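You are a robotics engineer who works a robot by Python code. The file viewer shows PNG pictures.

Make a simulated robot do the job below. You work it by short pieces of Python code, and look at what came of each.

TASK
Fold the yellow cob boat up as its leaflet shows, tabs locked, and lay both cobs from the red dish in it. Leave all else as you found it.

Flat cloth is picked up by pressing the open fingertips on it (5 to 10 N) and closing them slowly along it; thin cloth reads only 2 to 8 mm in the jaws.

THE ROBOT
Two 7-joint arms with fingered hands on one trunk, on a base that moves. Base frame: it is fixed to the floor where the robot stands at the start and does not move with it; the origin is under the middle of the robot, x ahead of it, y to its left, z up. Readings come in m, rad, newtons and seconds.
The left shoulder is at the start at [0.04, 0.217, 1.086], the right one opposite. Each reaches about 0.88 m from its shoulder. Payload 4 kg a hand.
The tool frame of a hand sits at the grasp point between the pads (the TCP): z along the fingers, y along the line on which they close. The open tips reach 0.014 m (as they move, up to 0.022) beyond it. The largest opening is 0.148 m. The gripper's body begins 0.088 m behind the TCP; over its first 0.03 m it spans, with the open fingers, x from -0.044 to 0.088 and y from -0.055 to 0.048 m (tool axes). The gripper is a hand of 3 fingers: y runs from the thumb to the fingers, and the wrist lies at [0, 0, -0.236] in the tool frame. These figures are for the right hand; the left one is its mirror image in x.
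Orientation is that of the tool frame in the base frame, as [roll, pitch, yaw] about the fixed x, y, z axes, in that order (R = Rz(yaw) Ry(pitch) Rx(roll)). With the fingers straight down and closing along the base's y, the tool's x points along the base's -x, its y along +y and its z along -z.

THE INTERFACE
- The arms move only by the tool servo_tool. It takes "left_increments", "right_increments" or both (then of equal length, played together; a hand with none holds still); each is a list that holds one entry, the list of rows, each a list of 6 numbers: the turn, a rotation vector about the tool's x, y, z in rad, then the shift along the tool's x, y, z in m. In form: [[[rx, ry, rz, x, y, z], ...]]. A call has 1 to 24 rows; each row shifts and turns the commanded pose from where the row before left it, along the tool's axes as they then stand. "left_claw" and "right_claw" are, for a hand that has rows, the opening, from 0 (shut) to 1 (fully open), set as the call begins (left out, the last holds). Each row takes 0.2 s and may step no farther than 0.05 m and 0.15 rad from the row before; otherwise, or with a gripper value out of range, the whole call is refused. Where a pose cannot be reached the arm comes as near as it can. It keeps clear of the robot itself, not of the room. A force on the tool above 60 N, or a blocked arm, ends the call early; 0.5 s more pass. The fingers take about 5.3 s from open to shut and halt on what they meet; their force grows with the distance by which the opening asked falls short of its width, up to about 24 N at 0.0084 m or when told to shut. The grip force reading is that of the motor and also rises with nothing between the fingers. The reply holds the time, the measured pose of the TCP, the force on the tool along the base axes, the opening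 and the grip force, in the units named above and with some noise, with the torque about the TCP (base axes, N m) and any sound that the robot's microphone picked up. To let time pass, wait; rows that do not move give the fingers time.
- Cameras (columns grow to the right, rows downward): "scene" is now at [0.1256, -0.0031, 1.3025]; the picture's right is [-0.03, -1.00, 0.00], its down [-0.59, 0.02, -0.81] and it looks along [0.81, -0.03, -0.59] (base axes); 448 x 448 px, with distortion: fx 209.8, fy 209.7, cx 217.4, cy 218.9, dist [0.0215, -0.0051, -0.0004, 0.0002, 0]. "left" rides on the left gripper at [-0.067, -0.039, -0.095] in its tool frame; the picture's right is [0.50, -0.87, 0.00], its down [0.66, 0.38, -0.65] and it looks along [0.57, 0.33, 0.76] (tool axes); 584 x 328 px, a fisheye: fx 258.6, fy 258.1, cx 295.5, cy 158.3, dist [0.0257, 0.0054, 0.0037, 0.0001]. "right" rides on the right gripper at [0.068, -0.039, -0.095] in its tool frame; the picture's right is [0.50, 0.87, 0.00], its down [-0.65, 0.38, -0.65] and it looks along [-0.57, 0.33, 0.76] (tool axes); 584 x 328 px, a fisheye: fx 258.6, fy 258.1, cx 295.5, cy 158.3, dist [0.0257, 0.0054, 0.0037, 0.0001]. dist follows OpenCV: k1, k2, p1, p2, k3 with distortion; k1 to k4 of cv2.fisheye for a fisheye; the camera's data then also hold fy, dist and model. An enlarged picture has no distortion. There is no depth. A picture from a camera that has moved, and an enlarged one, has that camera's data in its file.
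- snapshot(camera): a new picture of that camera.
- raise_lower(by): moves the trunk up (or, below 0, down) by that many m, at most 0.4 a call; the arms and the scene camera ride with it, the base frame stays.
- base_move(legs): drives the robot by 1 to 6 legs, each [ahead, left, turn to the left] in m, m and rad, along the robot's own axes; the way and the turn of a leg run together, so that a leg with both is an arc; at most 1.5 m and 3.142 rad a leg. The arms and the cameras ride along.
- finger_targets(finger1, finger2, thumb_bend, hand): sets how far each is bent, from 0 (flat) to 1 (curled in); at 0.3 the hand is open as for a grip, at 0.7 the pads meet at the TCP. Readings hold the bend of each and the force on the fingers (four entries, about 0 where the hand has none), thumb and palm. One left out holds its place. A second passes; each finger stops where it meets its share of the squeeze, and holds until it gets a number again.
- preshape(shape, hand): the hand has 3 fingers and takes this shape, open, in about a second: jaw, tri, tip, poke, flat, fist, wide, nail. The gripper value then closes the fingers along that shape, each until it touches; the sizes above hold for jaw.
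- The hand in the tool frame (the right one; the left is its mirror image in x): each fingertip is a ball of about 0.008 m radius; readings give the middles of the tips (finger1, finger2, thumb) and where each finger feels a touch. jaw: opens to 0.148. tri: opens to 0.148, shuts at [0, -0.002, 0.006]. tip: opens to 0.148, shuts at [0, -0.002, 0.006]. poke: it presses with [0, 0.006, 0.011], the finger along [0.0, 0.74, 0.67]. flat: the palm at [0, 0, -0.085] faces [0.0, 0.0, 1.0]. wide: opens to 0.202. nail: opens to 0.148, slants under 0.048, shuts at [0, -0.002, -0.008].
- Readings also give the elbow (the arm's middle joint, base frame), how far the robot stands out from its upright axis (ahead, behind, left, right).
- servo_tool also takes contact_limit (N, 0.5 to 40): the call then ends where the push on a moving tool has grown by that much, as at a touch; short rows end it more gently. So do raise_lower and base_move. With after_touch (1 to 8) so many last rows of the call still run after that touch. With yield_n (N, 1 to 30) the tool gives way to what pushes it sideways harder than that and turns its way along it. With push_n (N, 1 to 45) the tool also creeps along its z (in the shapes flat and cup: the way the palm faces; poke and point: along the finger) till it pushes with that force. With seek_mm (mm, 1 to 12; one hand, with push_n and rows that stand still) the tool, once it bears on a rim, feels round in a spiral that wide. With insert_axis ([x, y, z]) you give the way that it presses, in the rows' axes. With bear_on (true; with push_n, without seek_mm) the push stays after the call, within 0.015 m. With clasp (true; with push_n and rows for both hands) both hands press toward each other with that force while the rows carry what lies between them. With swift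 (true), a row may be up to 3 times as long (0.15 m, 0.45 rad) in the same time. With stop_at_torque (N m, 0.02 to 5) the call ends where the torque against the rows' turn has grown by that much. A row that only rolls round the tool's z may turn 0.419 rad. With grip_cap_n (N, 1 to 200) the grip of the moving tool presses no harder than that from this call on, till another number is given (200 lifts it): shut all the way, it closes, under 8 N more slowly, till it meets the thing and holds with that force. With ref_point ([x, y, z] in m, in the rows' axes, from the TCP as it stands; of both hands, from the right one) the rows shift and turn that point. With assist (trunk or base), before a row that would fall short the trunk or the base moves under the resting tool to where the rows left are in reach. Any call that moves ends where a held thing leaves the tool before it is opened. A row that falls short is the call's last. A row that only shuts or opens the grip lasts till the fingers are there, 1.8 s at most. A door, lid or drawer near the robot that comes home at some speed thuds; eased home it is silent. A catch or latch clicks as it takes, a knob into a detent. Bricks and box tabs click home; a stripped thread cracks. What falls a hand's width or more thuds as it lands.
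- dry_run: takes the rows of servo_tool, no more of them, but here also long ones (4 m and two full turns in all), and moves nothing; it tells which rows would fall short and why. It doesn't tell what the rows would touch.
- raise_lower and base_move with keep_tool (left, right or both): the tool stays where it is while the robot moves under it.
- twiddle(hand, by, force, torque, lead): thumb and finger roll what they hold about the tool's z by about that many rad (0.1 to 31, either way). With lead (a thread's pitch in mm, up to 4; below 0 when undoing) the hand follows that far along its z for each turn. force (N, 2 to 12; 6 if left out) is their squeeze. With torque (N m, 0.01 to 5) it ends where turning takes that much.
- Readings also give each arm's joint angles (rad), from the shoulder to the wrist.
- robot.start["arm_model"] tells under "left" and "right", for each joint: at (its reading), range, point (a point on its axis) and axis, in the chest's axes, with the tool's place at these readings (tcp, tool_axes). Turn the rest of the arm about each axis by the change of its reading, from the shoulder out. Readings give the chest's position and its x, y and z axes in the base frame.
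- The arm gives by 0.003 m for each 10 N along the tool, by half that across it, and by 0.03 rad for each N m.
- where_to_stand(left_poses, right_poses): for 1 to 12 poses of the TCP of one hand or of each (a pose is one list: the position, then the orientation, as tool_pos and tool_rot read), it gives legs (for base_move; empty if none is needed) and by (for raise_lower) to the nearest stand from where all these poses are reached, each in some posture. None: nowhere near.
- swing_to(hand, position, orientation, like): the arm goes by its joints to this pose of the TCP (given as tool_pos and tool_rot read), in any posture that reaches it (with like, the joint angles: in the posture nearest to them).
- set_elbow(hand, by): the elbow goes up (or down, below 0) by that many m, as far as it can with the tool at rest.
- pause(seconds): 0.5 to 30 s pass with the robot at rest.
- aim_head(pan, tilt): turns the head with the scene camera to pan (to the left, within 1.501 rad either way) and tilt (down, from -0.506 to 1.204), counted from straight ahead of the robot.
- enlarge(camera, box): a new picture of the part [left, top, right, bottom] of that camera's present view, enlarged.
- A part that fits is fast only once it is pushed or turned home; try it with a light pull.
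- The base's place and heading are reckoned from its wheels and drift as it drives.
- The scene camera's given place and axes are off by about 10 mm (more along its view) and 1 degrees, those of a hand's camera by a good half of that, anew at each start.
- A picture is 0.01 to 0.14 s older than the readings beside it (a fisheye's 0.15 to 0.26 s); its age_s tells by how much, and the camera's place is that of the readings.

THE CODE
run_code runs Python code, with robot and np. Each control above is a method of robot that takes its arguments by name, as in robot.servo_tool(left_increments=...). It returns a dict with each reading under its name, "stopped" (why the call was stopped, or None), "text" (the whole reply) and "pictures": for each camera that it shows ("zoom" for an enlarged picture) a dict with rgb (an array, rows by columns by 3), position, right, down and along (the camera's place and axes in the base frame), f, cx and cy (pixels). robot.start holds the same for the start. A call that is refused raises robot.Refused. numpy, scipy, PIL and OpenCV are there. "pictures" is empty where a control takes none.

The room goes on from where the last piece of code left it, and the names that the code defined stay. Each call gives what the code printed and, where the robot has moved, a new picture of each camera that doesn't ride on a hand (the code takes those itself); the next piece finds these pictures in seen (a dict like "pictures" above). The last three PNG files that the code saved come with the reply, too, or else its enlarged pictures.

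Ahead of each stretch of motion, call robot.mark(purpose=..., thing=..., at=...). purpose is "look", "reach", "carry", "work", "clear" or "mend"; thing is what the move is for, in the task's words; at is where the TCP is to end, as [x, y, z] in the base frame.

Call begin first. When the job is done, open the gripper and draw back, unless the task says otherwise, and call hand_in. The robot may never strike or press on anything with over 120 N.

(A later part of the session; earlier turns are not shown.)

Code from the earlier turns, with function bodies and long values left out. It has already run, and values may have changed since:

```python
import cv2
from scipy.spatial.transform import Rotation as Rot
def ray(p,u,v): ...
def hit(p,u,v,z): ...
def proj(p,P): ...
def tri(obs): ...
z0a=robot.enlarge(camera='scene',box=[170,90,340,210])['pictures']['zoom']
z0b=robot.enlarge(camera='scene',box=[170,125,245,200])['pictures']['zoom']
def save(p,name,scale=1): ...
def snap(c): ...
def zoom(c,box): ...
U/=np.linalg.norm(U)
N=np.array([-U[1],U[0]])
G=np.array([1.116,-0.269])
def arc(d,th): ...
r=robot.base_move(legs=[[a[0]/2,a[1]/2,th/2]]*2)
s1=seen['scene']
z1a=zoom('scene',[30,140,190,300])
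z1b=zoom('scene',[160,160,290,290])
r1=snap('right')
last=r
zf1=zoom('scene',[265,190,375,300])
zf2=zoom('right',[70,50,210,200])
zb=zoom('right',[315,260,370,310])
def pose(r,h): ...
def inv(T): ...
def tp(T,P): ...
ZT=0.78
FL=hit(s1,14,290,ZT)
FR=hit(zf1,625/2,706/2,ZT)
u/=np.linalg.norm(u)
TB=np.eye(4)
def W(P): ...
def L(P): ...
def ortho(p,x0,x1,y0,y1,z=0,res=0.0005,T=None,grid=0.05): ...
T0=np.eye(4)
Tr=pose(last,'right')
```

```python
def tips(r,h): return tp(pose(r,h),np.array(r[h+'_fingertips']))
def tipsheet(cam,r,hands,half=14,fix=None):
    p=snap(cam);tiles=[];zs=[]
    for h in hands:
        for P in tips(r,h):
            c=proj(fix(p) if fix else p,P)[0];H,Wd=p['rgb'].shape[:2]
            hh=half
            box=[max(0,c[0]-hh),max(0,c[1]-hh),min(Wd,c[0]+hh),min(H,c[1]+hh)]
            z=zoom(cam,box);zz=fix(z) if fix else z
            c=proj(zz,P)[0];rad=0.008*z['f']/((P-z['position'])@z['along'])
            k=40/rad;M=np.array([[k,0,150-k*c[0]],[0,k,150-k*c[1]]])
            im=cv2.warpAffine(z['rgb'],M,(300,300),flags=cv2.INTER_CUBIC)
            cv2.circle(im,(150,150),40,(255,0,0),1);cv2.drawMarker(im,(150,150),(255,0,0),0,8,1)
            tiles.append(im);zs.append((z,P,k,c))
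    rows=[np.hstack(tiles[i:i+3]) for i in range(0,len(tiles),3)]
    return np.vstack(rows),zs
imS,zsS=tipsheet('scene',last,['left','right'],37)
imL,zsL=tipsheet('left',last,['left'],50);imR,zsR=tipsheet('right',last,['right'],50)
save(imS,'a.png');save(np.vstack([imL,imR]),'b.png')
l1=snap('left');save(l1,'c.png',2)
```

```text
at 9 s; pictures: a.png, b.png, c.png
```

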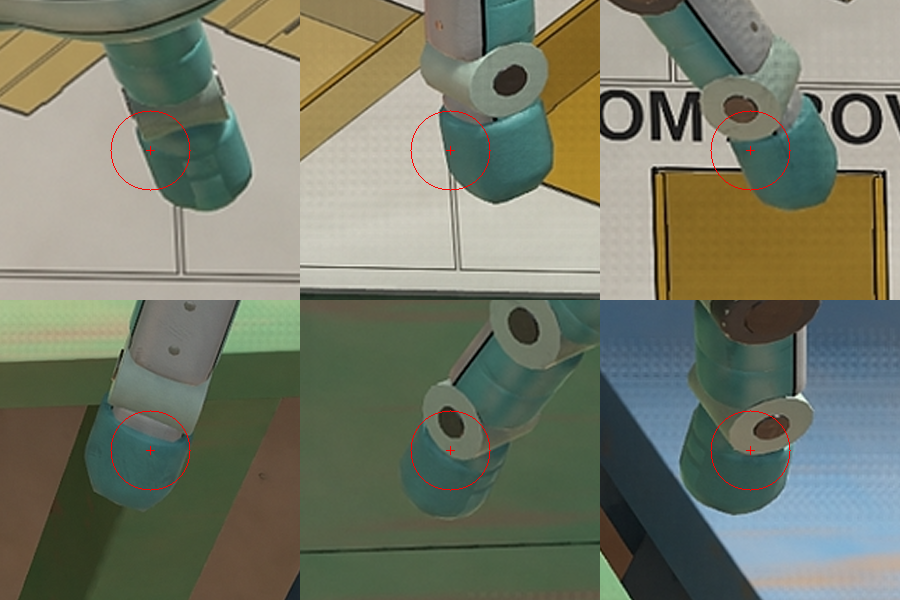

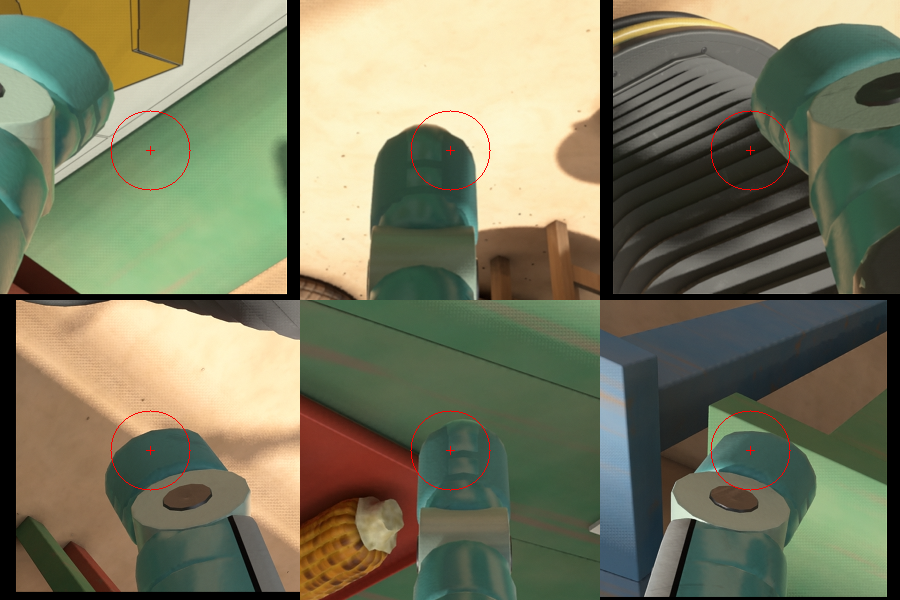

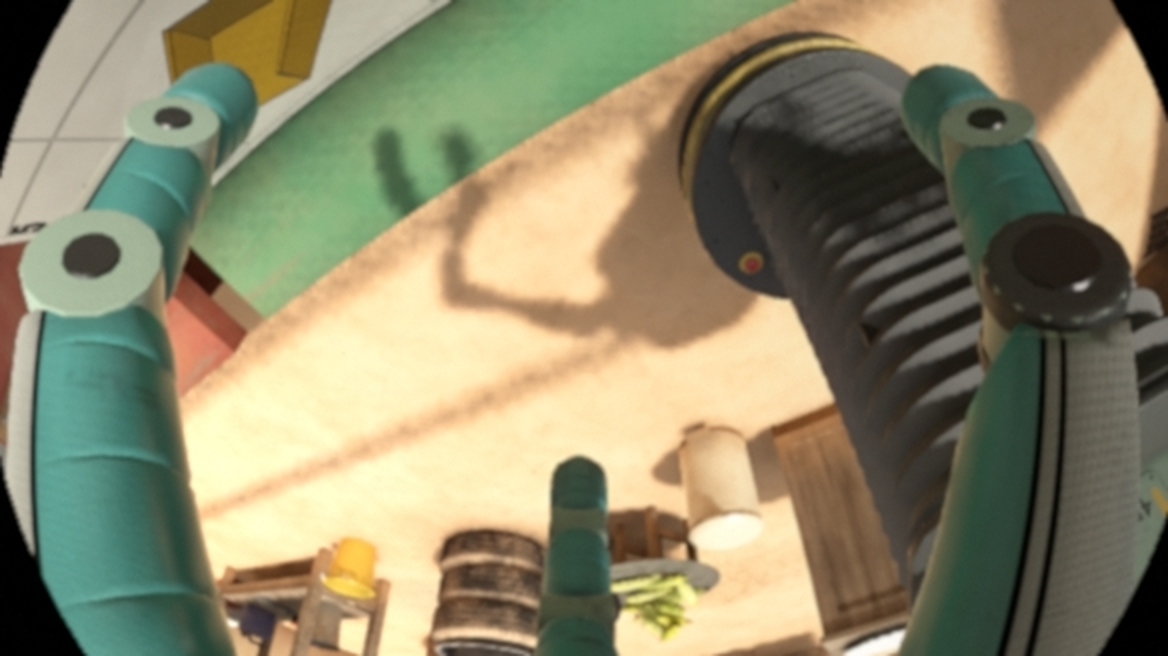

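```python
from scipy.optimize import least_squares
COR={'scene':np.zeros(6),'left':np.zeros(6),'right':np.zeros(6)}
def fixp(p,c):
    c=COR[c] if isinstance(c,str) else c
    R=np.stack([p['right'],p['down'],p['along']],1);q=dict(p)
    q['position']=p['position']+R@c[:3];R2=R@Rot.from_rotvec(c[3:]).as_matrix()
    q['right'],q['down'],q['along']=R2.T;return q
OBS=[] # cam,p,uv,P,sigma(m)
for cam,zs,pts in (('scene',zsS,[(199,168),(198,160),(190,168),(135,167),(147,176),(135,171)]),('left',zsL,[(62,66),(124,168),(204,75)]),('right',zsR,[(157,181),(163,163),(165,183)])):
    for (z,P,k,c),uv in zip(zs,pts): OBS.append((cam,z,c+(np.array(uv)-150)/k,P,0.001))
Tl=pose(last,'left');Tr=pose(last,'right');TT={'left':Tl,'right':Tr}
ANG={('right',0):30,('right',1):150,('right',2):-90,('left',0):150,('left',1):30,('left',2):-90}
JO=[('left',l1,2,'left',0,(172,118),(91,256)),('left',l1,2,'left',2,(987,118),(1057,258)),('right',r1,1.5,'right',2,(197,142),(172,239)),('right',r1,1.5,'right',0,(694,140),(718,236)),
('scene',z1a,2,'left',1,(292,554),(289,470)),('scene',z1a,2,'left',2,(636,448),(588,383)),('scene',zf1,2,'right',1,(121,341),(174,271)),('scene',zf1,2,'right',2,(719,525),(722,429))]
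SH=[[('scene',zf1,2,(625,706)),('right',zf2,1.5,(436,158))],[('scene',zf1,2,(693,705)),('right',zf2,1.5,(268,80))],
[('scene',z1a,2,(801,680)),('right',r1,1.5,(587,320))],[('scene',z1a,2,(851,475)),('right',r1,1.5,(499,382))],
[('scene',z1a,2,(392,464)),('left',l1,2,(164,31))],[('scene',z1a,2,(384,637)),('left',l1,2,(309,78))],[('scene',s1,1,(14,290)),('left',l1,2,(266,317))],
[('scene',z1b,2,(560,422)),('right',r1,1.5,(364,353))]]
def un(uv,k): return (np.array(uv)+0.5)/k-0.5
X0=[tri([(p,*un(uv,k)) for c,p,k,uv in o])[0] for o in SH]
def res(x):
    C={'scene':x[:6],'left':x[6:12],'right':x[12:18]};J=x[18:25];zt=x[25];X=x[26:].reshape(-1,3);e=[]
    for c,k in (('scene',1),('left',.6),('right',.6)): e+=list(C[c]/(k*np.array([.008,.008,.018,.014,.014,.014])))
    def ob(c,p,uv,P,s):
        q=fixp(p,C[c]);d=np.linalg.norm(P-q['position']);return list((proj(q,P)[0]-uv)/q['f']*d/s)
    for c,p,uv,P,s in OBS: e+=ob(c,p,uv,P,s)
    for c,p,k,h,i,dip,pip in JO:
        a=np.radians(ANG[h,i]);er=np.array([np.cos(a),np.sin(a),0]);et=np.array([-er[1],er[0],0])
        sg=np.sign(tp(inv(TT[h]),p['position'])@et)
        e+=ob(c,p,un(dip,k),tp(TT[h],J[0]*er+[0,0,J[1]]+sg*J[2]*et),0.0006)
        e+=ob(c,p,un(pip,k),tp(TT[h],J[3]*er+[0,0,J[4]]+sg*(J[6] if i==2 else J[5])*et),0.0006)
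    for o,P in zip(SH,X):
        for c,p,k,uv in o: e+=ob(c,p,un(uv,k),P,0.0015)
    e+=[(X[0,2]-zt)/.001,(X[6,2]-zt)/.002,(X[3,2]-zt-.004)/.002,(X[2,2]-zt-.003)/.003]
    return np.array(e)
x0=np.r_[np.zeros(18),[.074,-.015,.011,.06,-.05,.012,.014],0.78,np.ravel(X0)]
sol=least_squares(res,x0,loss='soft_l1');x=sol.x
print(x[:18].reshape(3,6),x[18:26],x[26:].reshape(-1,3),np.round(sol.fun,1))
COR={'scene':x[:6],'left':x[6:12],'right':x[12:18]}
```

```text
[[-0.0035 -0.0072 -0.0123 -0.0042 -0.0002 -0.0064]
 [ 0.0017  0.0039  0.0192  0.0029  0.0165 -0.0006]
 [-0.0013 -0.0035 -0.0034  0.0019 -0.0016  0.0012]] [ 0.0782 -0.0155  0.0082  0.0665 -0.0473  0.0091  0.0085  0.8004] [[ 1.8573 -0.8536  0.8004]
 [ 1.9174 -0.8742  0.7692]
 [ 1.5034 -0.4804  0.8038]
 [ 1.6276 -0.3404  0.8049]
 [ 1.3712 -0.2864  0.9101]
 [ 1.3308 -0.3171  0.8239]
 [ 1.1117 -0.2802  0.7996]
 [ 1.7963 -0.492   0.8287]] [-0.4 -0.9 -0.7 -0.3 -0.  -0.5  0.3  0.8  1.8  0.3  2.  -0.1 -0.3 -0.7 -0.3  0.2 -0.2  0.1  0.3 -0.1  2.  -0.3 -0.5 -0.   0.7 -1.4  0.2 -0.2 -2.2
  0.6 -4.9  3.   0.4 -0.8  1.2  2.8 -2.8 -1.9 -1.   0.2  1.1 -2.1  0.1 -0.6  0.3 -0.5 -1.2 -0.2  0.4  0.2 -0.5 -0.2  0.2  0.5  0.4  0.4  0.6  0.3
 -1.1  0.2  0.3  0.  -1.3  0.1  0.2  1.4  0.3 -0.5  0.4 -0.2 -0.2  0.3  0.1 -0.  -0.7 -0.6 -0.1 -0.9  7.7  0.6  0.3  1.4 -0.1 -0.3  0.  -0.4 -0.2
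  0.2 -0.3 -0.   0.3  0.2 -0.3  0.3  0.   0.  -0.   0.  -0.3 -0.5  0.7 -0.1 -0.   0.1 -0.   0.   0.  -0.4  0.3  0.1]
at 9 s; pictures: none, as the robot has not moved
```

```python
ZT=0.80
FL=hit(fixp(s1,'scene'),14,290,ZT);FR=hit(fixp(zf1,'scene'),625/2,706/2,ZT)
u=(FR-FL);print(np.linalg.norm(u));u/=np.linalg.norm(u)
TB=np.eye(4);TB[:3,0]=u;TB[:3,1]=np.cross([0,0,1],u);TB[:3,3]=FL
HT=np.arctan2(TB[1,1],TB[0,1]);print(HT,L([*last['robot x, y, heading'][:2],0]))
def S(c): return fixp(snap(c),c)
def Z(c,box): return fixp(zoom(c,box),c)
zt=Z('scene',[160,130,360,330])
save(ortho(zt,0.35,1.05,-0.05,0.72,0,res=0.0008),'a.png')
for n,uv in dict(topR=(794,143),topL=(34,135)).items():
    print(n,L(tri([(fixp(z1a,'scene'),uv[0]/2,uv[1]/2),(fixp(z0a,'scene'),*{'topR':(248,124),'topL':(143,155)}[n])])[0]))
zr=Z('right',[200,170,400,328]);save(ortho(zr,0.0,0.95,0,0.72,0,res=0.001),'b.png')
save(ortho(fixp(z0b,'scene'),-0.05,0.45,0.25,0.66,0.002,res=0.0005),'c.png')
# trunk outline in the left camera
lf=fixp(l1,'left')
for uv in [(880,80),(905,92),(810,50),(735,120),(730,170)]:
    o,d=ray(lf,uv[0]/2,uv[1]/2);print(uv,[L(o+d*(z-o[2])/d[2]) for z in (0.3,0.6,0.8)])
```

```text
0.9402536176533959
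0.9154474295340337 [ 0.5454 -0.5045 -0.8   ]
topR [0.4371 0.2569 0.2561]
topL [0.0109 0.2769 0.2579]
(880, 80) [array([ 0.6833, -0.3172, -0.5   ]), array([ 0.5569, -0.1671, -0.2   ]), array([ 0.4726, -0.0671,  0.    ])]
(905, 92) [array([ 0.7238, -0.357 , -0.5   ]), array([ 0.582 , -0.1918, -0.2   ]), array([ 0.4874, -0.0816,  0.    ])]
(810, 50) [array([ 0.5826, -0.2195, -0.5   ]), array([ 0.4945, -0.1066, -0.2   ]), array([ 0.4358, -0.0314,  0.    ])]
(735, 120) [array([ 0.4243, -0.2743, -0.5   ]), array([ 0.3965, -0.1406, -0.2   ]), array([ 0.378 , -0.0514,  0.    ])]
(730, 170) [array([ 0.3814, -0.3536, -0.5   ]), array([ 0.3699, -0.1896, -0.2   ]), array([ 0.3623, -0.0804,  0.    ])]
at 9 s; pictures: a.png, b.png, c.png
```

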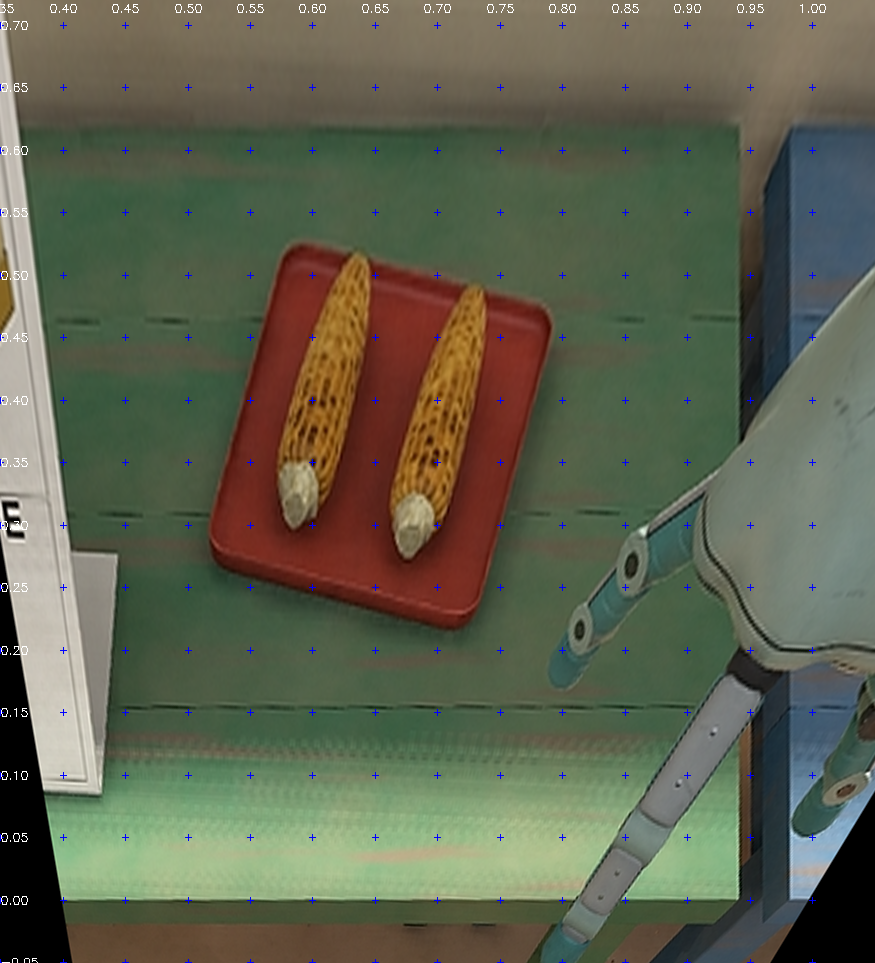

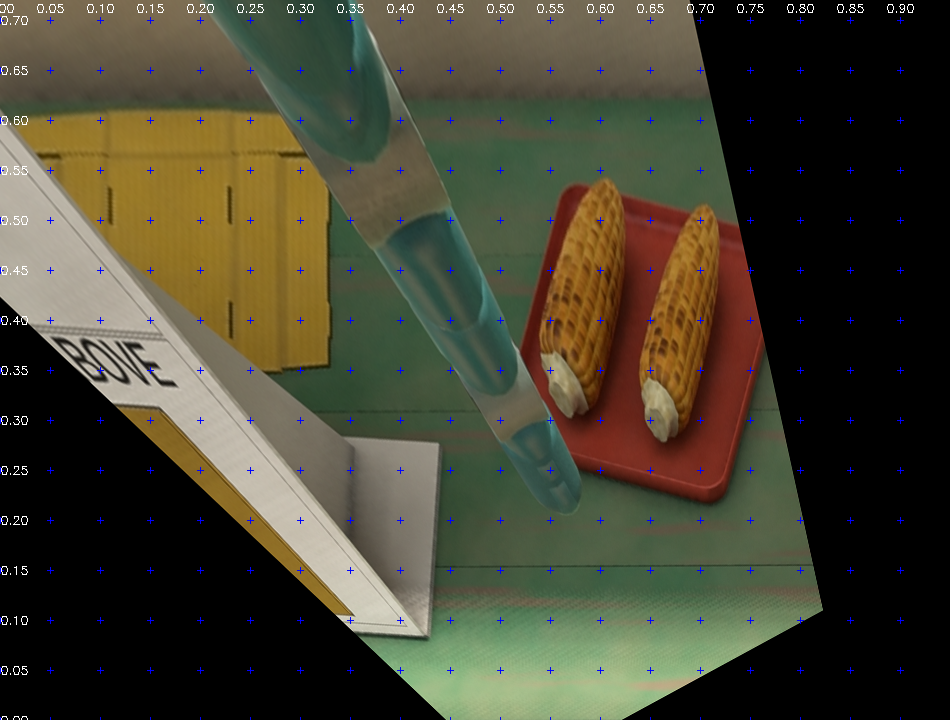

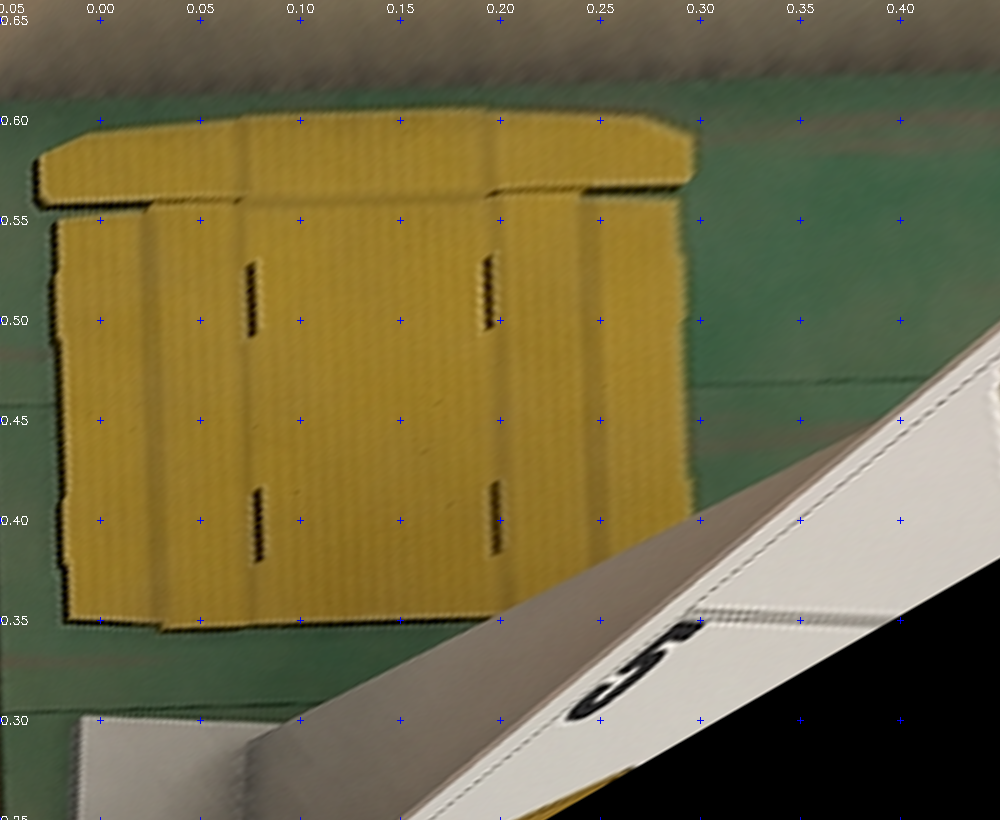

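```python
AM=robot.start['arm_model']
def fk(h,q):
    m=AM[h];T=np.eye(4);pts=[]
    for i in range(7):
        a=np.array(m['axis'][i]);p=np.array(m['point'][i]);pts.append(tp(T,p))
        R=Rot.from_rotvec(a/np.linalg.norm(a)*(q[i]-m['at'][i])).as_matrix();D=np.eye(4);D[:3,:3]=R;D[:3,3]=p-R@p;T=T@D
    E=np.eye(4);E[:3,:3]=np.array(m['tool_axes']).T;E[:3,3]=m['tcp'];return T@E,np.array(pts)
def chest(r):
    C=np.eye(4);C[:3,:3]=np.array(r['chest axes']).T;C[:3,3]=r['chest position'];return C
def ik(h,Tc,q0):
    rg=np.array(AM[h]['range']);q0=np.clip(q0,rg[:,0]+1e-3,rg[:,1]-1e-3)
    def f(q):
        T,_=fk(h,q);return np.r_[T[:3,3]-Tc[:3,3],0.2*Rot.from_matrix(T[:3,:3]@Tc[:3,:3].T).as_rotvec(),0.004*(q-q0)]
    s=least_squares(f,q0,bounds=(rg[:,0],rg[:,1]),max_nfev=30);return s.x,np.linalg.norm(s.fun[:6])
def Rz(d): return Rot.from_euler('z',d,degrees=True).as_matrix()
def Rx(d): return Rot.from_euler('x',d,degrees=True).as_matrix()
def Ry(d): return Rot.from_euler('y',d,degrees=True).as_matrix()
DOWN=np.array([[0,-1,0],[-1,0,0],[0,0,-1.]]).T  # table frame: tool x=-t, y=-s
def P_(p,R):
    T=np.eye(4);T[:3,:3]=R;T[:3,3]=p;return T
def stand(s,t,turn,up): return P_([s,t,1.085+up-ZT],Rz(90+turn))@P_([0.005,0,0],np.eye(3))
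print(chest(last)@fk('left',last['left_joint angles'])[0],pose(last,'left'))
# blank outline, frame: origin mid of end crease, y toward open end
half=[(0.062,-0.046),(0.14,-0.041),(0.164,-0.027),(0.164,-0.003),(0.157,0.005),(0.157,0.212),(0.11,0.215)]
OUT=np.array(half+[(-a,b) for a,b in half[::-1]])
def rect(c,w,l,d): return (np.array([[-1,-1],[1,-1],[1,1],[-1,1]])*[w/2,l/2])@Rz(d)[:2,:2].T+c
def pdist(A,B):
    a=(A*1000).astype(np.float32);b=(B*1000).astype(np.float32)
    return -max(max(cv2.pointPolygonTest(a,tuple(map(float,p)),True) for p in b),max(cv2.pointPolygonTest(b,tuple(map(float,p)),True) for p in a))/1000
FOOT=np.array([[0.01,0.105],[0.432,0.085],[0.443,0.275],[0.02,0.296]])
DISH=rect([0.85,0.475],0.21,0.25,-6)
HOLD=np.array([0,0.165])
def blank(s,t,d): return (OUT-HOLD)@Rz(d)[:2,:2].T+[s,t]
def clr(s,t,d):
    B=blank(s,t,d);return pdist(B,FOOT),pdist(B,DISH),0.62-B[:,1].max()
for d in range(180,-1,-10):
    best=[]
    for s in np.arange(0.25,0.78,0.005):
        for t in np.arange(0.05,0.42,0.005):
            if min(clr(s,t,d))>0.017: best.append((s,t))
    b=np.array(best)
    print(d,len(b),(b[b[:,0].argmin()],b[b[:,0].argmax()],b[b[:,1].argmin()],b[b[:,1].argmax()],b.mean(0)) if len(b) else None)
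```

```text
[[-0.6261 -0.7798  0.0005  1.3754]
 [-0.7798  0.6261  0.0023 -0.4592]
 [-0.0021  0.0011 -1.      1.0086]
 [ 0.      0.      0.      1.    ]] [[-0.6282 -0.7781 -0.0017  1.3785]
 [-0.7781  0.6282 -0.0012 -0.4564]
 [ 0.002   0.0006 -1.      1.0052]
 [ 0.      0.      0.      1.    ]]
180 1031 (array([0.25, 0.36]), array([0.775, 0.05 ]), array([0.625, 0.05 ]), array([0.25, 0.39]), array([0.5497, 0.2341]))
170 910 (array([0.25, 0.37]), array([0.775, 0.05 ]), array([0.605, 0.05 ]), array([0.25 , 0.375]), array([0.6022, 0.1831]))
160 648 (array([0.41, 0.36]), array([0.775, 0.05 ]), array([0.605, 0.05 ]), array([0.41, 0.36]), array([0.6583, 0.1248]))
150 525 (array([0.45, 0.35]), array([0.775, 0.05 ]), array([0.61, 0.05]), array([0.45, 0.35]), array([0.6725, 0.0979]))
140 469 (array([0.46, 0.35]), array([0.775, 0.05 ]), array([0.605, 0.05 ]), array([0.46, 0.35]), array([0.6715, 0.0871]))
130 457 (array([0.59, 0.05]), array([0.775, 0.05 ]), array([0.59, 0.05]), array([0.6  , 0.165]), array([0.6659, 0.0825]))
120 523 (array([0.475, 0.355]), array([0.775, 0.05 ]), array([0.575, 0.05 ]), array([0.475, 0.355]), array([0.6595, 0.0839]))
110 738 (array([0.48, 0.37]), array([0.775, 0.05 ]), array([0.555, 0.05 ]), array([0.48, 0.38]), array([0.6424, 0.1038]))
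100 1000 (array([0.49 , 0.395]), array([0.775, 0.05 ]), array([0.53, 0.05]), array([0.49 , 0.405]), array([0.6384, 0.107 ]))
90 1334 (array([0.505, 0.05 ]), array([0.775, 0.05 ]), array([0.505, 0.05 ]), array([0.515, 0.205]), array([0.6362, 0.1092]))
80 1630 (array([0.495, 0.05 ]), array([0.775, 0.05 ]), array([0.495, 0.05 ]), array([0.525, 0.21 ]), array([0.637 , 0.1219]))
70 1626 (array([0.495, 0.05 ]), array([0.775, 0.05 ]), array([0.495, 0.05 ]), array([0.55, 0.24]), array([0.6392, 0.1244]))
60 1534 (array([0.49, 0.05]), array([0.775, 0.05 ]), array([0.49, 0.05]), array([0.575, 0.25 ]), array([0.6456, 0.1226]))
50 1417 (array([0.495, 0.05 ]), array([0.775, 0.05 ]), array([0.495, 0.05 ]), array([0.59 , 0.245]), array([0.6554, 0.1199]))
40 1319 (array([0.495, 0.05 ]), array([0.775, 0.05 ]), array([0.495, 0.05 ]), array([0.605, 0.24 ]), array([0.6675, 0.1196]))
30 1275 (array([0.51, 0.05]), array([0.775, 0.05 ]), array([0.51, 0.05]), array([0.615, 0.225]), array([0.6797, 0.1254]))
20 1283 (array([0.535, 0.05 ]), array([0.775, 0.05 ]), array([0.535, 0.05 ]), array([0.625, 0.24 ]), array([0.6901, 0.1371]))
10 1362 (array([0.605, 0.05 ]), array([0.775, 0.05 ]), array([0.605, 0.05 ]), array([0.625, 0.265]), array([0.696 , 0.1518]))
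0 1560 (array([0.61, 0.05]), array([0.775, 0.05 ]), array([0.61, 0.05]), array([0.62, 0.29]), array([0.6944, 0.1647]))
at 9 s; pictures: none, as the robot has not moved
```

```python
from scipy import ndimage
def sdist(poly,pts):
    e=np.roll(poly,-1,0)-poly;d=pts[...,None,:]-poly
    t=np.clip((d*e).sum(-1)/(e*e).sum(-1),0,1);dist=np.linalg.norm(d-t[...,None]*e,axis=-1).min(-1)
    cr=e[:,0]*d[...,1]-e[:,1]*d[...,0];ins=(cr>0).all(-1)|(cr<0).all(-1)
    return np.where(ins,-dist,dist)
HULL=cv2.convexHull(OUT.astype(np.float32))[:,0].astype(float)
ss=np.arange(0.17,0.76,0.004);ts=np.arange(0.04,0.44,0.004);ds=np.arange(180,-1,-2.5)
GS=np.stack(np.meshgrid(ss,ts,indexing='ij'),-1)
def clear(G_,d,DISH):
    B=(HULL-HOLD)@Rz(d)[:2,:2].T;c=[0.622-G_[...,1]-B[:,1].max()]
    for O in (FOOT,DISH):
        c.append(np.minimum(sdist(B,O-G_[...,None,:]).min(-1),sdist(O,B+G_[...,None,:]).min(-1)))
    return np.array(c)
for dc in [(0.835,0.485,0),(0.85,0.475,-6),(0.86,0.465,-13),(0.86,0.485,0)]:
    D=rect(dc[:2],0.205,0.245,dc[2]);C=np.array([clear(GS,d,D).min(0) for d in ds])
    for m in np.arange(0.03,0,-0.001):
        lab,_=ndimage.label(C>m,np.ones((3,3,3)))
        a=lab[0,5,np.argmin(abs(ts-0.378))];b=lab[-1,np.argmin(abs(ss-0.7)),np.argmin(abs(ts-0.125))]
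        if a and a==b: break
    print(dc,m)
    for d in (170,160,150,140,130,120,110):
        i=np.argmin(abs(ds-d));k=(lab[i]==a)&(GS[...,1]>0.28)
        if k.any():
            g=GS[k];print('  ',d,g.min(0),g.max(0),g[C[i][k].argmax()],C[i][k].max())
```

```text
(0.835, 0.485, 0) 0.015999999999999986
   170 [0.17  0.332] [0.518 0.376] [0.498 0.356] 0.038818856787329575
   160 [0.394 0.328] [0.494 0.364] [0.482 0.348] 0.030722538176283454
   150 [0.438 0.332] [0.478 0.356] [0.466 0.348] 0.024719850899985216
   140 [0.454 0.344] [0.466 0.352] [0.462 0.348] 0.018134205355450912
   130 [0.462 0.356] [0.462 0.356] [0.462 0.356] 0.016620637227591616
   120 [0.47  0.292] [0.51  0.364] [0.474 0.36 ] 0.018252215230504937
   110 [0.474 0.284] [0.518 0.384] [0.482 0.376] 0.021192043110264475
(0.85, 0.475, -6) 0.016999999999999987
   170 [0.17  0.328] [0.538 0.376] [0.498 0.356] 0.038818856787329575
   160 [0.406 0.324] [0.51 0.36] [0.486 0.348] 0.032540498784458805
   150 [0.438 0.332] [0.486 0.356] [0.478 0.344] 0.02585402144181673
   140 [0.458 0.34 ] [0.47  0.352] [0.466 0.348] 0.020705355794197067
   130 [0.466 0.352] [0.466 0.352] [0.466 0.352] 0.017113664561321365
   120 [0.47  0.284] [0.518 0.364] [0.474 0.364] 0.019563089473958753
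   110 [0.478 0.284] [0.518 0.384] [0.486 0.372] 0.02238263840021064
(0.86, 0.465, -13) 0.015999999999999986
   170 [0.17  0.328] [0.554 0.376] [0.526 0.352] 0.040242992152016294
   160 [0.394 0.324] [0.522 0.364] [0.498 0.344] 0.03364989514086059
   150 [0.438 0.328] [0.494 0.356] [0.478 0.344] 0.02725574928484746
   140 [0.454 0.34 ] [0.47  0.352] [0.466 0.348] 0.020705355794197067
   130 [0.462 0.352] [0.466 0.356] [0.466 0.352] 0.017070711071634277
   120 [0.47  0.284] [0.518 0.364] [0.474 0.36 ] 0.01934678394103901
   110 [0.474 0.284] [0.518 0.384] [0.482 0.38 ] 0.022222538176284168
(0.86, 0.485, 0) 0.022999999999999993
   170 [0.33  0.336] [0.538 0.368] [0.522 0.352] 0.039548399441348574
   160 [0.434 0.328] [0.514 0.356] [0.502 0.344] 0.03501797571416327
   150 [0.466 0.332] [0.494 0.348] [0.486 0.344] 0.02959876554161911
   140 [0.478 0.34 ] [0.482 0.344] [0.482 0.344] 0.025502295484263693
   130 [0.478 0.344] [0.482 0.348] [0.482 0.348] 0.024953486348347792
   120 [0.482 0.284] [0.53 0.36] [0.49  0.352] 0.02920319040159005
   110 [0.486 0.284] [0.534 0.376] [0.498 0.368] 0.03294781611675923
at 9 s; pictures: none, as the robot has not moved
```

```python
save(np.hstack([ortho(zt,0.48,0.83,0.18,0.53,0.013,res=0.0006),ortho(zr,0.48,0.83,0.18,0.53,0.013,res=0.0006)]),'a.png')
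def leafdist(P):
    # distance of table-frame points to the leaflet board
    a=np.array([0.432,0.085,0]);e1=np.array([0.01,0.105,0])-a;e2=np.array([0.44,0.258,0.258])-a
    d=P-a;u=np.clip(d@e1/(e1@e1),0,1);v=np.clip(d@e2/(e2@e2),0,1)
    return np.linalg.norm(d-u[:,None]*e1-v[:,None]*e2,axis=1)
def check(h,C,Ts,q):
    q=np.array(q)
    for T in Ts:
        q,e=ik(h,inv(C)@T,q);_,pts=fk(h,q);pts=tp(C,pts);k=np.linspace(0,1,15)[:,None]
        print(T[:3,3].round(3),'err %.4f'%e,q.round(2),'reach %.3f'%np.linalg.norm(pts[5]-pts[1]),'elb',pts[3].round(2),'leaf: fore %.3f up %.3f hand %.3f'%(leafdist(pts[3]*k+pts[5]*(1-k)).min(),leafdist(pts[3]*k+pts[1]*(1-k)).min(),leafdist(T[:3,3]*k+pts[5]*(1-k)).min()))
    return q
def dishpush(corner,d,lean,z=0.011,back=0,r=0.0635):
    Dm=P_([*corner,0],Rz(d));ax=39
    M=Dm@P_([0.025,0.033,z],Rz(ax))@P_([-back,0,0],Ry(lean))  # x: push direction
    return M@P_([-r/2,0,0.006],Rz(60)@DOWN)
T=dishpush((0.52,0.262),-13,12);print(T,tp(T,np.array(last['left_fingertips'])*[.775,.775,1]),tp(T,[-0.067,-0.039,-0.095]))
q=check('left',stand(0.55,-0.275,-45,0.10),[P_([0.764,0.263,0.3],Rz(-45)@DOWN),P_([0.65,0.27,0.2],Rz(20)@DOWN),T,dishpush((0.63,0.31),-8,6),dishpush((0.74,0.363),-3,0)],last['left_joint angles'])
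path=[(0.19,0.40,180),(0.3,0.375,180),(0.43,0.355,168),(0.472,0.346,150),(0.472,0.352,130),(0.49,0.32,118),(0.55,0.23,95),(0.62,0.17,60),(0.68,0.14,25),(0.70,0.125,0)]
q=check('left',stand(0.55,-0.275,-45,0.25),[P_([0.6,0.38,0.2],Rz(130)@DOWN),P_([0.4,0.4,0.15],Rz(170)@DOWN)]+[P_([s,t,0.016],Rz(d+30)@DOWN) for s,t,d in path],q)
q=check('left',stand(0.70,-0.48,0,0.05),[P_([0.7,0.125,0.016],Rz(30)@DOWN)],q)
```

```text
[[ 0.9806 -0.0599 -0.1869  0.525 ]
 [-0.0781 -0.9928 -0.0911  0.2755]
 [-0.1801  0.104  -0.9781  0.0235]
 [ 0.      0.      0.      1.    ]] [[0.4677 0.2475 0.0314]
 [0.5762 0.2392 0.0105]
 [0.5276 0.338  0.0112]] [0.4794 0.3281 0.1244]
[0.764 0.263 0.3  ] err 0.0000 [ 1.87  0.66 -1.59  1.5  -2.11  2.19 -1.48] reach 0.514 elb [0.49 0.26 0.48] leaf: fore 0.225 up 0.217 hand 0.327
[0.65 0.27 0.2 ] err 0.0002 [ 1.54  1.   -1.37  1.89 -2.28  2.17 -0.3 ] reach 0.431 elb [0.38 0.27 0.39] leaf: fore 0.129 up 0.129 hand 0.210
[0.525 0.275 0.023] err 0.0002 [ 1.03  1.17 -1.31  1.87 -2.4   1.96  0.76] reach 0.437 elb [0.3  0.24 0.31] leaf: fore 0.025 up 0.054 hand 0.133
[0.633 0.323 0.02 ] err 0.0000 [ 1.11  0.93 -1.28  1.56 -2.43  1.93  0.78] reach 0.504 elb [0.39 0.26 0.29] leaf: fore 0.026 up 0.028 hand 0.227
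[0.741 0.376 0.017] err 0.0001 [ 1.18  0.64 -1.25  1.1  -2.45  1.82  0.74] reach 0.581 elb [0.49 0.25 0.28] leaf: fore 0.057 up 0.057 hand 0.323
[0.6  0.38 0.2 ] err 0.0001 [ 1.05  1.02 -1.1   1.5  -2.45  1.92  1.28] reach 0.515 elb [0.35 0.25 0.44] leaf: fore 0.183 up 0.184 hand 0.201
[0.4  0.4  0.15] err 0.0002 [ 0.72  1.4  -1.06  1.49 -2.1   1.46  1.83] reach 0.517 elb [0.22 0.21 0.48] leaf: fore 0.175 up 0.231 hand 0.140
[0.19  0.4   0.016] err 0.0002 [ 0.17  1.3  -0.89  0.8  -1.52  1.03  1.87] reach 0.616 elb [0.21 0.18 0.42] leaf: fore 0.075 up 0.186 hand 0.130
[0.3   0.375 0.016] err 0.0002 [ 0.23  1.33 -0.92  1.23 -1.85  1.    2.41] reach 0.562 elb [0.21 0.18 0.43] leaf: fore 0.071 up 0.195 hand 0.111
[0.43  0.355 0.016] err 0.0001 [ 0.45  1.19 -1.    1.41 -2.21  1.22  2.52] reach 0.531 elb [0.25 0.2  0.4 ] leaf: fore 0.060 up 0.158 hand 0.097
[0.472 0.346 0.016] err 0.0000 [ 0.55  1.13 -1.07  1.44 -2.28  1.27  2.29] reach 0.526 elb [0.27 0.21 0.39] leaf: fore 0.057 up 0.146 hand 0.094
[0.472 0.352 0.016] err 0.0001 [ 0.59  1.13 -1.13  1.42 -2.24  1.25  1.94] reach 0.531 elb [0.28 0.21 0.39] leaf: fore 0.061 up 0.147 hand 0.099
[0.49  0.32  0.016] err 0.0000 [ 0.59  1.14 -1.17  1.55 -2.31  1.26  1.88] reach 0.506 elb [0.28 0.21 0.4 ] leaf: fore 0.046 up 0.148 hand 0.080
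[0.55  0.23  0.016] err 0.0001 [ 0.64  1.06 -1.3   1.82 -2.54  1.37  1.82] reach 0.449 elb [0.3  0.21 0.38] leaf: fore 0.056 up 0.130 hand 0.111
[0.62  0.17  0.016] err 0.0001 [ 0.8   0.89 -1.5   1.88 -2.64  1.46  1.45] reach 0.434 elb [0.37 0.22 0.36] leaf: fore 0.085 up 0.110 hand 0.184
[0.68  0.14  0.016] err 0.0001 [ 0.94  0.72 -1.67  1.82 -2.6   1.45  0.99] reach 0.448 elb [0.44 0.23 0.36] leaf: fore 0.103 up 0.108 hand 0.245
[0.7   0.125 0.016] err 0.0000 [ 1.02  0.65 -1.78  1.8  -2.55  1.4   0.65] reach 0.452 elb [0.47 0.23 0.37] leaf: fore 0.120 up 0.120 hand 0.266
[0.7   0.125 0.016] err 0.0006 [ 1.45  0.01 -1.67  0.87 -2.12  1.71 -0.7 ] reach 0.610 elb [ 0.51 -0.08  0.29] leaf: fore 0.262 up 0.307 hand 0.266
at 9 s; pictures: a.png
```

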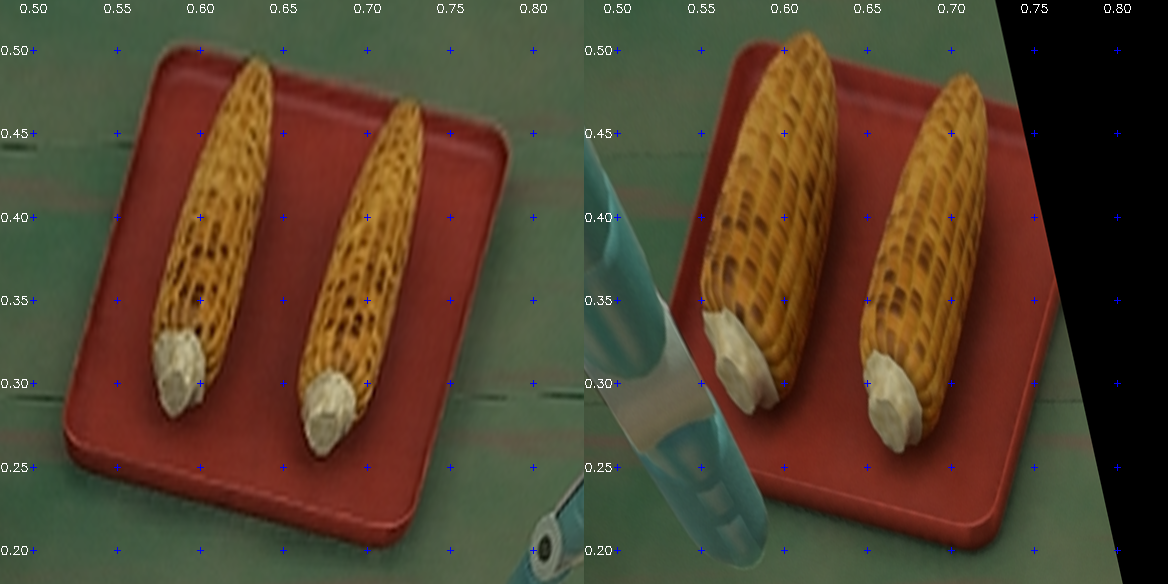

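```python
def dishpush(corner,d,lean,z=0.011,back=0,r=0.0635,k=-120):
    Dm=P_([*corner,0],Rz(d));ax=39
    M=Dm@P_([0.025,0.033,z],Rz(ax))@P_([-back,0,0],Ry(lean))
    return M@P_([-r/2,0,0.006],Rz(k)@DOWN)
for st in [(0.38,-0.275,40,0.25),(0.36,-0.275,50,0.25)]:
  for k,y0 in ((120,30),):
    print(st,k)
    T=dishpush((0.513,0.262),-13,12,k=k);print(tp(T,np.array(last['right_fingertips'])*[.775,.775,1]),tp(T,[0.067,-0.039,-0.095]))
    C=stand(*st);p0=tp(C,[0.405,-0.196,-0.082])
    q=check('right',C,[P_(p0,Rz(st[2])@DOWN),P_([0.55,0.2,0.3],Rz(90)@DOWN),T,dishpush((0.63,0.31),-8,6,k=k),dishpush((0.74,0.363),-3,0,k=k)],last['right_joint angles'])
    q=check('right',C,[P_([0.6,0.38,0.2],Rz(170)@DOWN),P_([0.4,0.4,0.15],Rz(190)@DOWN)]+[P_([s,t,0.016],Rz(d+y0)@DOWN) for s,t,d in path],q)
    q=check('right',stand(0.70,-0.46,0,0.05),[P_([0.7,0.125,0.016],Rz(y0)@DOWN)],q)
```

```text
(0.38, -0.275, 40, 0.25) 120
[[0.5719 0.3024 0.004 ]
 [0.5131 0.2118 0.0247]
 [0.465  0.3108 0.0236]] [0.5401 0.3611 0.1084]
[0.267 0.165 0.453] err 0.0000 [ 1.78  0.75 -1.32  2.02 -2.13  2.35  2.02] reach 0.401 elb [0.52 0.26 0.6 ] leaf: fore 0.353 up 0.348 hand 0.220
[0.55 0.2  0.3 ] err 0.0002 [ 1.53  1.72 -1.54  2.38 -2.18  1.9   0.75] reach 0.307 elb [0.82 0.11 0.54] leaf: fore 0.304 up 0.440 hand 0.131
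[0.518 0.275 0.023] err 0.0004 [ 0.87  1.31 -1.69  1.61 -1.8   0.8  -0.24] reach 0.492 elb [0.72 0.19 0.45] leaf: fore 0.128 up 0.347 hand 0.126
[0.633 0.323 0.02 ] err 0.0002 [ 0.81  1.38 -1.68  1.37 -1.59  0.81 -0.72] reach 0.540 elb [0.74 0.18 0.46] leaf: fore 0.227 up 0.368 hand 0.227
[0.741 0.376 0.017] err 0.0003 [ 0.7   1.33 -1.62  0.96 -1.35  0.87 -1.25] reach 0.600 elb [0.74 0.17 0.45] leaf: fore 0.310 up 0.357 hand 0.323
[0.6  0.38 0.2 ] err 0.0002 [ 1.1   1.5  -1.39  1.57 -2.05  1.53 -1.07] reach 0.502 elb [0.76 0.17 0.52] leaf: fore 0.268 up 0.402 hand 0.201
[0.4  0.4  0.15] err 0.0001 [ 1.19  1.02 -1.47  1.36 -2.18  1.57 -1.16] reach 0.540 elb [0.62 0.24 0.46] leaf: fore 0.179 up 0.269 hand 0.140
[0.19  0.4   0.016] err 0.0146 [ 1.1   0.2  -1.43  0.21 -2.08  1.28 -1.74] reach 0.646 elb [0.34 0.17 0.38] leaf: fore 0.056 up 0.149 hand 0.112
[0.3   0.375 0.016] err 0.0002 [ 1.02  0.64 -1.47  0.95 -2.18  1.33 -1.43] reach 0.600 elb [0.5  0.22 0.38] leaf: fore 0.069 up 0.137 hand 0.111
[0.43  0.355 0.016] err 0.0001 [ 0.87  0.98 -1.42  1.31 -2.19  1.25 -1.16] reach 0.548 elb [0.63 0.22 0.39] leaf: fore 0.078 up 0.234 hand 0.097
[0.472 0.346 0.016] err 0.0001 [ 0.79  1.08 -1.37  1.39 -2.19  1.22 -0.85] reach 0.535 elb [0.66 0.2  0.4 ] leaf: fore 0.090 up 0.269 hand 0.094
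[0.472 0.352 0.016] err 0.0001 [ 0.77  1.06 -1.31  1.36 -2.21  1.24 -0.54] reach 0.540 elb [0.66 0.2  0.4 ] leaf: fore 0.095 up 0.265 hand 0.099
[0.49  0.32  0.016] err 0.0001 [ 0.68  1.14 -1.28  1.51 -2.26  1.22 -0.23] reach 0.512 elb [0.69 0.19 0.4 ] leaf: fore 0.080 up 0.294 hand 0.080
[0.55  0.23  0.016] err 0.0002 [ 0.44  1.33 -1.26  1.85 -2.39  1.06  0.47] reach 0.441 elb [0.75 0.16 0.44] leaf: fore 0.112 up 0.361 hand 0.111
[0.62  0.17  0.016] err 0.0002 [ 0.23  1.48 -1.31  1.99 -2.52  0.81  1.33] reach 0.408 elb [0.78 0.14 0.48] leaf: fore 0.194 up 0.401 hand 0.184
[0.68  0.14  0.016] err 0.0003 [ 0.12  1.57 -1.41  1.99 -2.65  0.58  2.15] reach 0.408 elb [0.79 0.14 0.51] leaf: fore 0.259 up 0.418 hand 0.245
[0.7   0.125 0.016] err 0.0002 [ 0.1   1.59 -1.47  1.99 -2.77  0.52  2.72] reach 0.408 elb [0.8  0.13 0.51] leaf: fore 0.283 up 0.422 hand 0.266
[0.7   0.125 0.016] err 0.0006 [ 1.43  0.06 -1.61  1.02 -2.2   1.75  1.47] reach 0.592 elb [ 0.91 -0.06  0.29] leaf: fore 0.284 up 0.549 hand 0.266
(0.36, -0.275, 50, 0.25) 120
[[0.5719 0.3024 0.004 ]
 [0.5131 0.2118 0.0247]
 [0.465  0.3108 0.0236]] [0.5401 0.3611 0.1084]
[0.172 0.139 0.453] err 0.0000 [ 1.78  0.75 -1.32  2.02 -2.13  2.35  2.02] reach 0.401 elb [0.4  0.27 0.6 ] leaf: fore 0.345 up 0.337 hand 0.235
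[0.55 0.2  0.3 ] err 0.0002 [ 1.51  2.08 -1.54  2.42 -2.16  1.86  0.62] reach 0.295 elb [0.8  0.07 0.55] leaf: fore 0.304 up 0.426 hand 0.131
[0.518 0.275 0.023] err 0.0007 [ 0.88  1.51 -1.93  1.66 -1.56  0.5  -0.27] reach 0.482 elb [0.68 0.22 0.5 ] leaf: fore 0.127 up 0.330 hand 0.125
[0.633 0.323 0.02 ] err 0.0004 [ 0.79  1.54 -1.95  1.38 -1.1   0.53 -0.93] reach 0.537 elb [0.69 0.21 0.5 ] leaf: fore 0.227 up 0.340 hand 0.226
[0.741 0.376 0.017] err 0.0004 [ 0.51  1.45 -1.85  0.92 -0.62  0.68 -1.61] reach 0.604 elb [0.68 0.21 0.47] leaf: fore 0.290 up 0.316 hand 0.323
[0.6  0.38 0.2 ] err 0.0003 [ 0.42  1.82 -1.11  1.61 -1.6   1.06 -1.04] reach 0.492 elb [0.71 0.18 0.6 ] leaf: fore 0.269 up 0.402 hand 0.201
[0.4  0.4  0.15] err 0.0002 [ 0.86  1.32 -1.17  1.52 -2.17  1.52 -1.13] reach 0.511 elb [0.62 0.24 0.47] leaf: fore 0.182 up 0.275 hand 0.140
[0.19  0.4   0.016] err 0.0004 [ 0.98  0.6  -1.28  0.7  -2.23  1.38 -1.53] reach 0.625 elb [0.38 0.23 0.37] leaf: fore 0.071 up 0.114 hand 0.130
[0.3   0.375 0.016] err 0.0001 [ 0.81  0.95 -1.26  1.21 -2.25  1.33 -1.33] reach 0.565 elb [0.51 0.25 0.38] leaf: fore 0.076 up 0.142 hand 0.110
[0.43  0.355 0.016] err 0.0001 [ 0.58  1.24 -1.22  1.45 -2.13  1.11 -1.07] reach 0.524 elb [0.62 0.23 0.42] leaf: fore 0.082 up 0.240 hand 0.097
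[0.472 0.346 0.016] err 0.0001 [ 0.47  1.32 -1.2   1.5  -2.07  1.02 -0.76] reach 0.515 elb [0.64 0.22 0.44] leaf: fore 0.091 up 0.271 hand 0.094
[0.472 0.352 0.016] err 0.0001 [ 0.46  1.31 -1.16  1.47 -2.07  1.03 -0.44] reach 0.520 elb [0.64 0.22 0.43] leaf: fore 0.096 up 0.268 hand 0.099
[0.49  0.32  0.016] err 0.0001 [ 0.37  1.37 -1.16  1.61 -2.11  0.95 -0.09] reach 0.494 elb [0.66 0.22 0.45] leaf: fore 0.080 up 0.291 hand 0.080
[0.55  0.23  0.016] err 0.0003 [ 0.16  1.52 -1.27  1.89 -2.37  0.68  0.78] reach 0.431 elb [0.69 0.21 0.49] leaf: fore 0.112 up 0.337 hand 0.111
[0.62  0.17  0.016] err 0.0006 [ 0.08  1.6  -1.49  1.98 -2.83  0.47  1.93] reach 0.410 elb [0.7  0.2  0.52] leaf: fore 0.194 up 0.357 hand 0.184
[0.68  0.14  0.016] err 0.0075 [ 1.07  1.7  -2.57  1.93 -2.86  0.35  2.51] reach 0.421 elb [0.73 0.17 0.53] leaf: fore 0.255 up 0.381 hand 0.244
[0.7   0.125 0.016] err 0.0143 [ 1.02  1.72 -2.57  1.92 -2.86  0.3   2.95] reach 0.424 elb [0.74 0.17 0.53] leaf: fore 0.274 up 0.386 hand 0.264
[0.7   0.125 0.016] err 0.0007 [ 1.57  0.04 -1.92  1.02 -1.82  1.51  1.57] reach 0.591 elb [ 0.9  -0.05  0.33] leaf: fore 0.284 up 0.552 hand 0.266
at 9 s; pictures: none, as the robot has not moved
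```

```python
def show(r,hands=('left','right')):
    print('t',r['clock'],'stopped:',r['stopped'])
    known=set(robot.start.keys())
    ex={k:v for k,v in r.items() if k not in known}
    if ex: print('  extra',ex)
    for h in hands:
        T=inv(TB)@pose(r,h)
        print(' ',h,'tcp',T[:3,3],'F',(TB[:3,:3].T@r[h+'_ft_force']).round(1),'w',r[h+'_grip_width'],'ff',r[h+'_finger forces'],'q',np.round(r[h+'_joint angles'],2),'elb',L(r[h+'_elbow']).round(2))
        print('    tips',L(tips(r,h)).round(4).tolist())
def where(r):
    x,y,hd=r['robot x, y, heading'];p=L([x,y,0]);return p[0],p[1],np.degrees(hd-HT)
def leg_to(s,t,turn,frm=None):
    x,y,hd=last['robot x, y, heading'] if frm is None else frm
    g=W([s,t,0])[:2];th=HT+np.radians(turn)-hd
    d=Rz(-np.degrees(hd))[:2,:2]@(g-[x,y]);a=arc(d,th);return [a[0],a[1],th]
robot.mark(purpose='reach',thing='red dish',at=W([0.51,0.27,0.024]).tolist())
last=robot.raise_lower(by=0.245)
last=robot.base_move(legs=[leg_to(0.36,-0.285,50)]);show(last);print(where(last))
last=robot.aim_head(pan=-1.3,tilt=0.85)
print(last['trunk travel left (down, up)'])
```

```text
t 15.9 stopped: None
  left tcp [-0.1951 -0.1187  0.4517] F [ 0.4 -0.5 -0.2] w 0.1479 ff [0.0, 0.0, 0.0, 0.0, 0.1, 0.0] q [ 1.9   0.7  -1.58  1.56 -2.11  2.22 -1.47] elb [-0.17 -0.39  0.62]
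    tips [[-0.2762, -0.1031, 0.4461], [-0.1678, -0.1964, 0.4453], [-0.1415, -0.0568, 0.4459]]
  right tcp [0.1758 0.1316 0.4466] F [-0.8  0.9  0.7] w 0.1478 ff [0.0, 0.0, 0.1, 0.0, 0.1, 0.0] q [ 1.78  0.76 -1.31  2.04 -2.12  2.35  2.05] elb [0.41 0.26 0.6 ]
    tips [[0.203, 0.0549, 0.4402], [0.0952, 0.1473, 0.4409], [0.2296, 0.193, 0.44]]
(np.float64(0.3556151806625396), np.float64(-0.28301873300610625), np.float64(48.7903683212165))
[-0.5, 0.006]
at 18 s; pictures: scene
```

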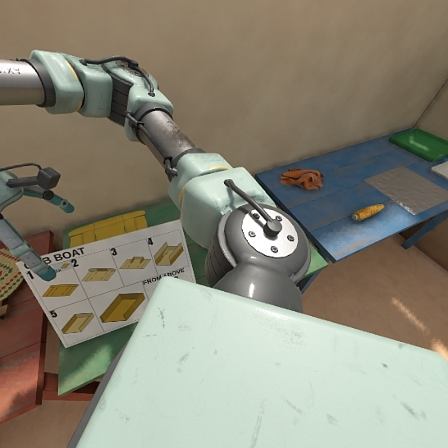

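```python
s2=fixp(seen['scene'],'scene')
z=Z('scene',[78,235,160,300]);save(z,'a.png',2)
r2=S('right');save(r2,'b.png',2)
l2=S('left')
z2=Z('scene',[10,190,220,400])
save(np.vstack([ortho(z2,-0.1,1.0,-0.05,0.68,0,res=0.001),ortho(r2,-0.1,1.0,-0.05,0.68,0,res=0.001)]),'c.png')
print(L(s2['position']),L(r2['position']),L(hit(s2,328,262,ZT)))
```

```text
[ 0.3691 -0.186   0.7398] [0.2543 0.1187 0.5405] [0.9502 0.0056 0.    ]
at 18 s; pictures: a.png, b.png, c.png
```

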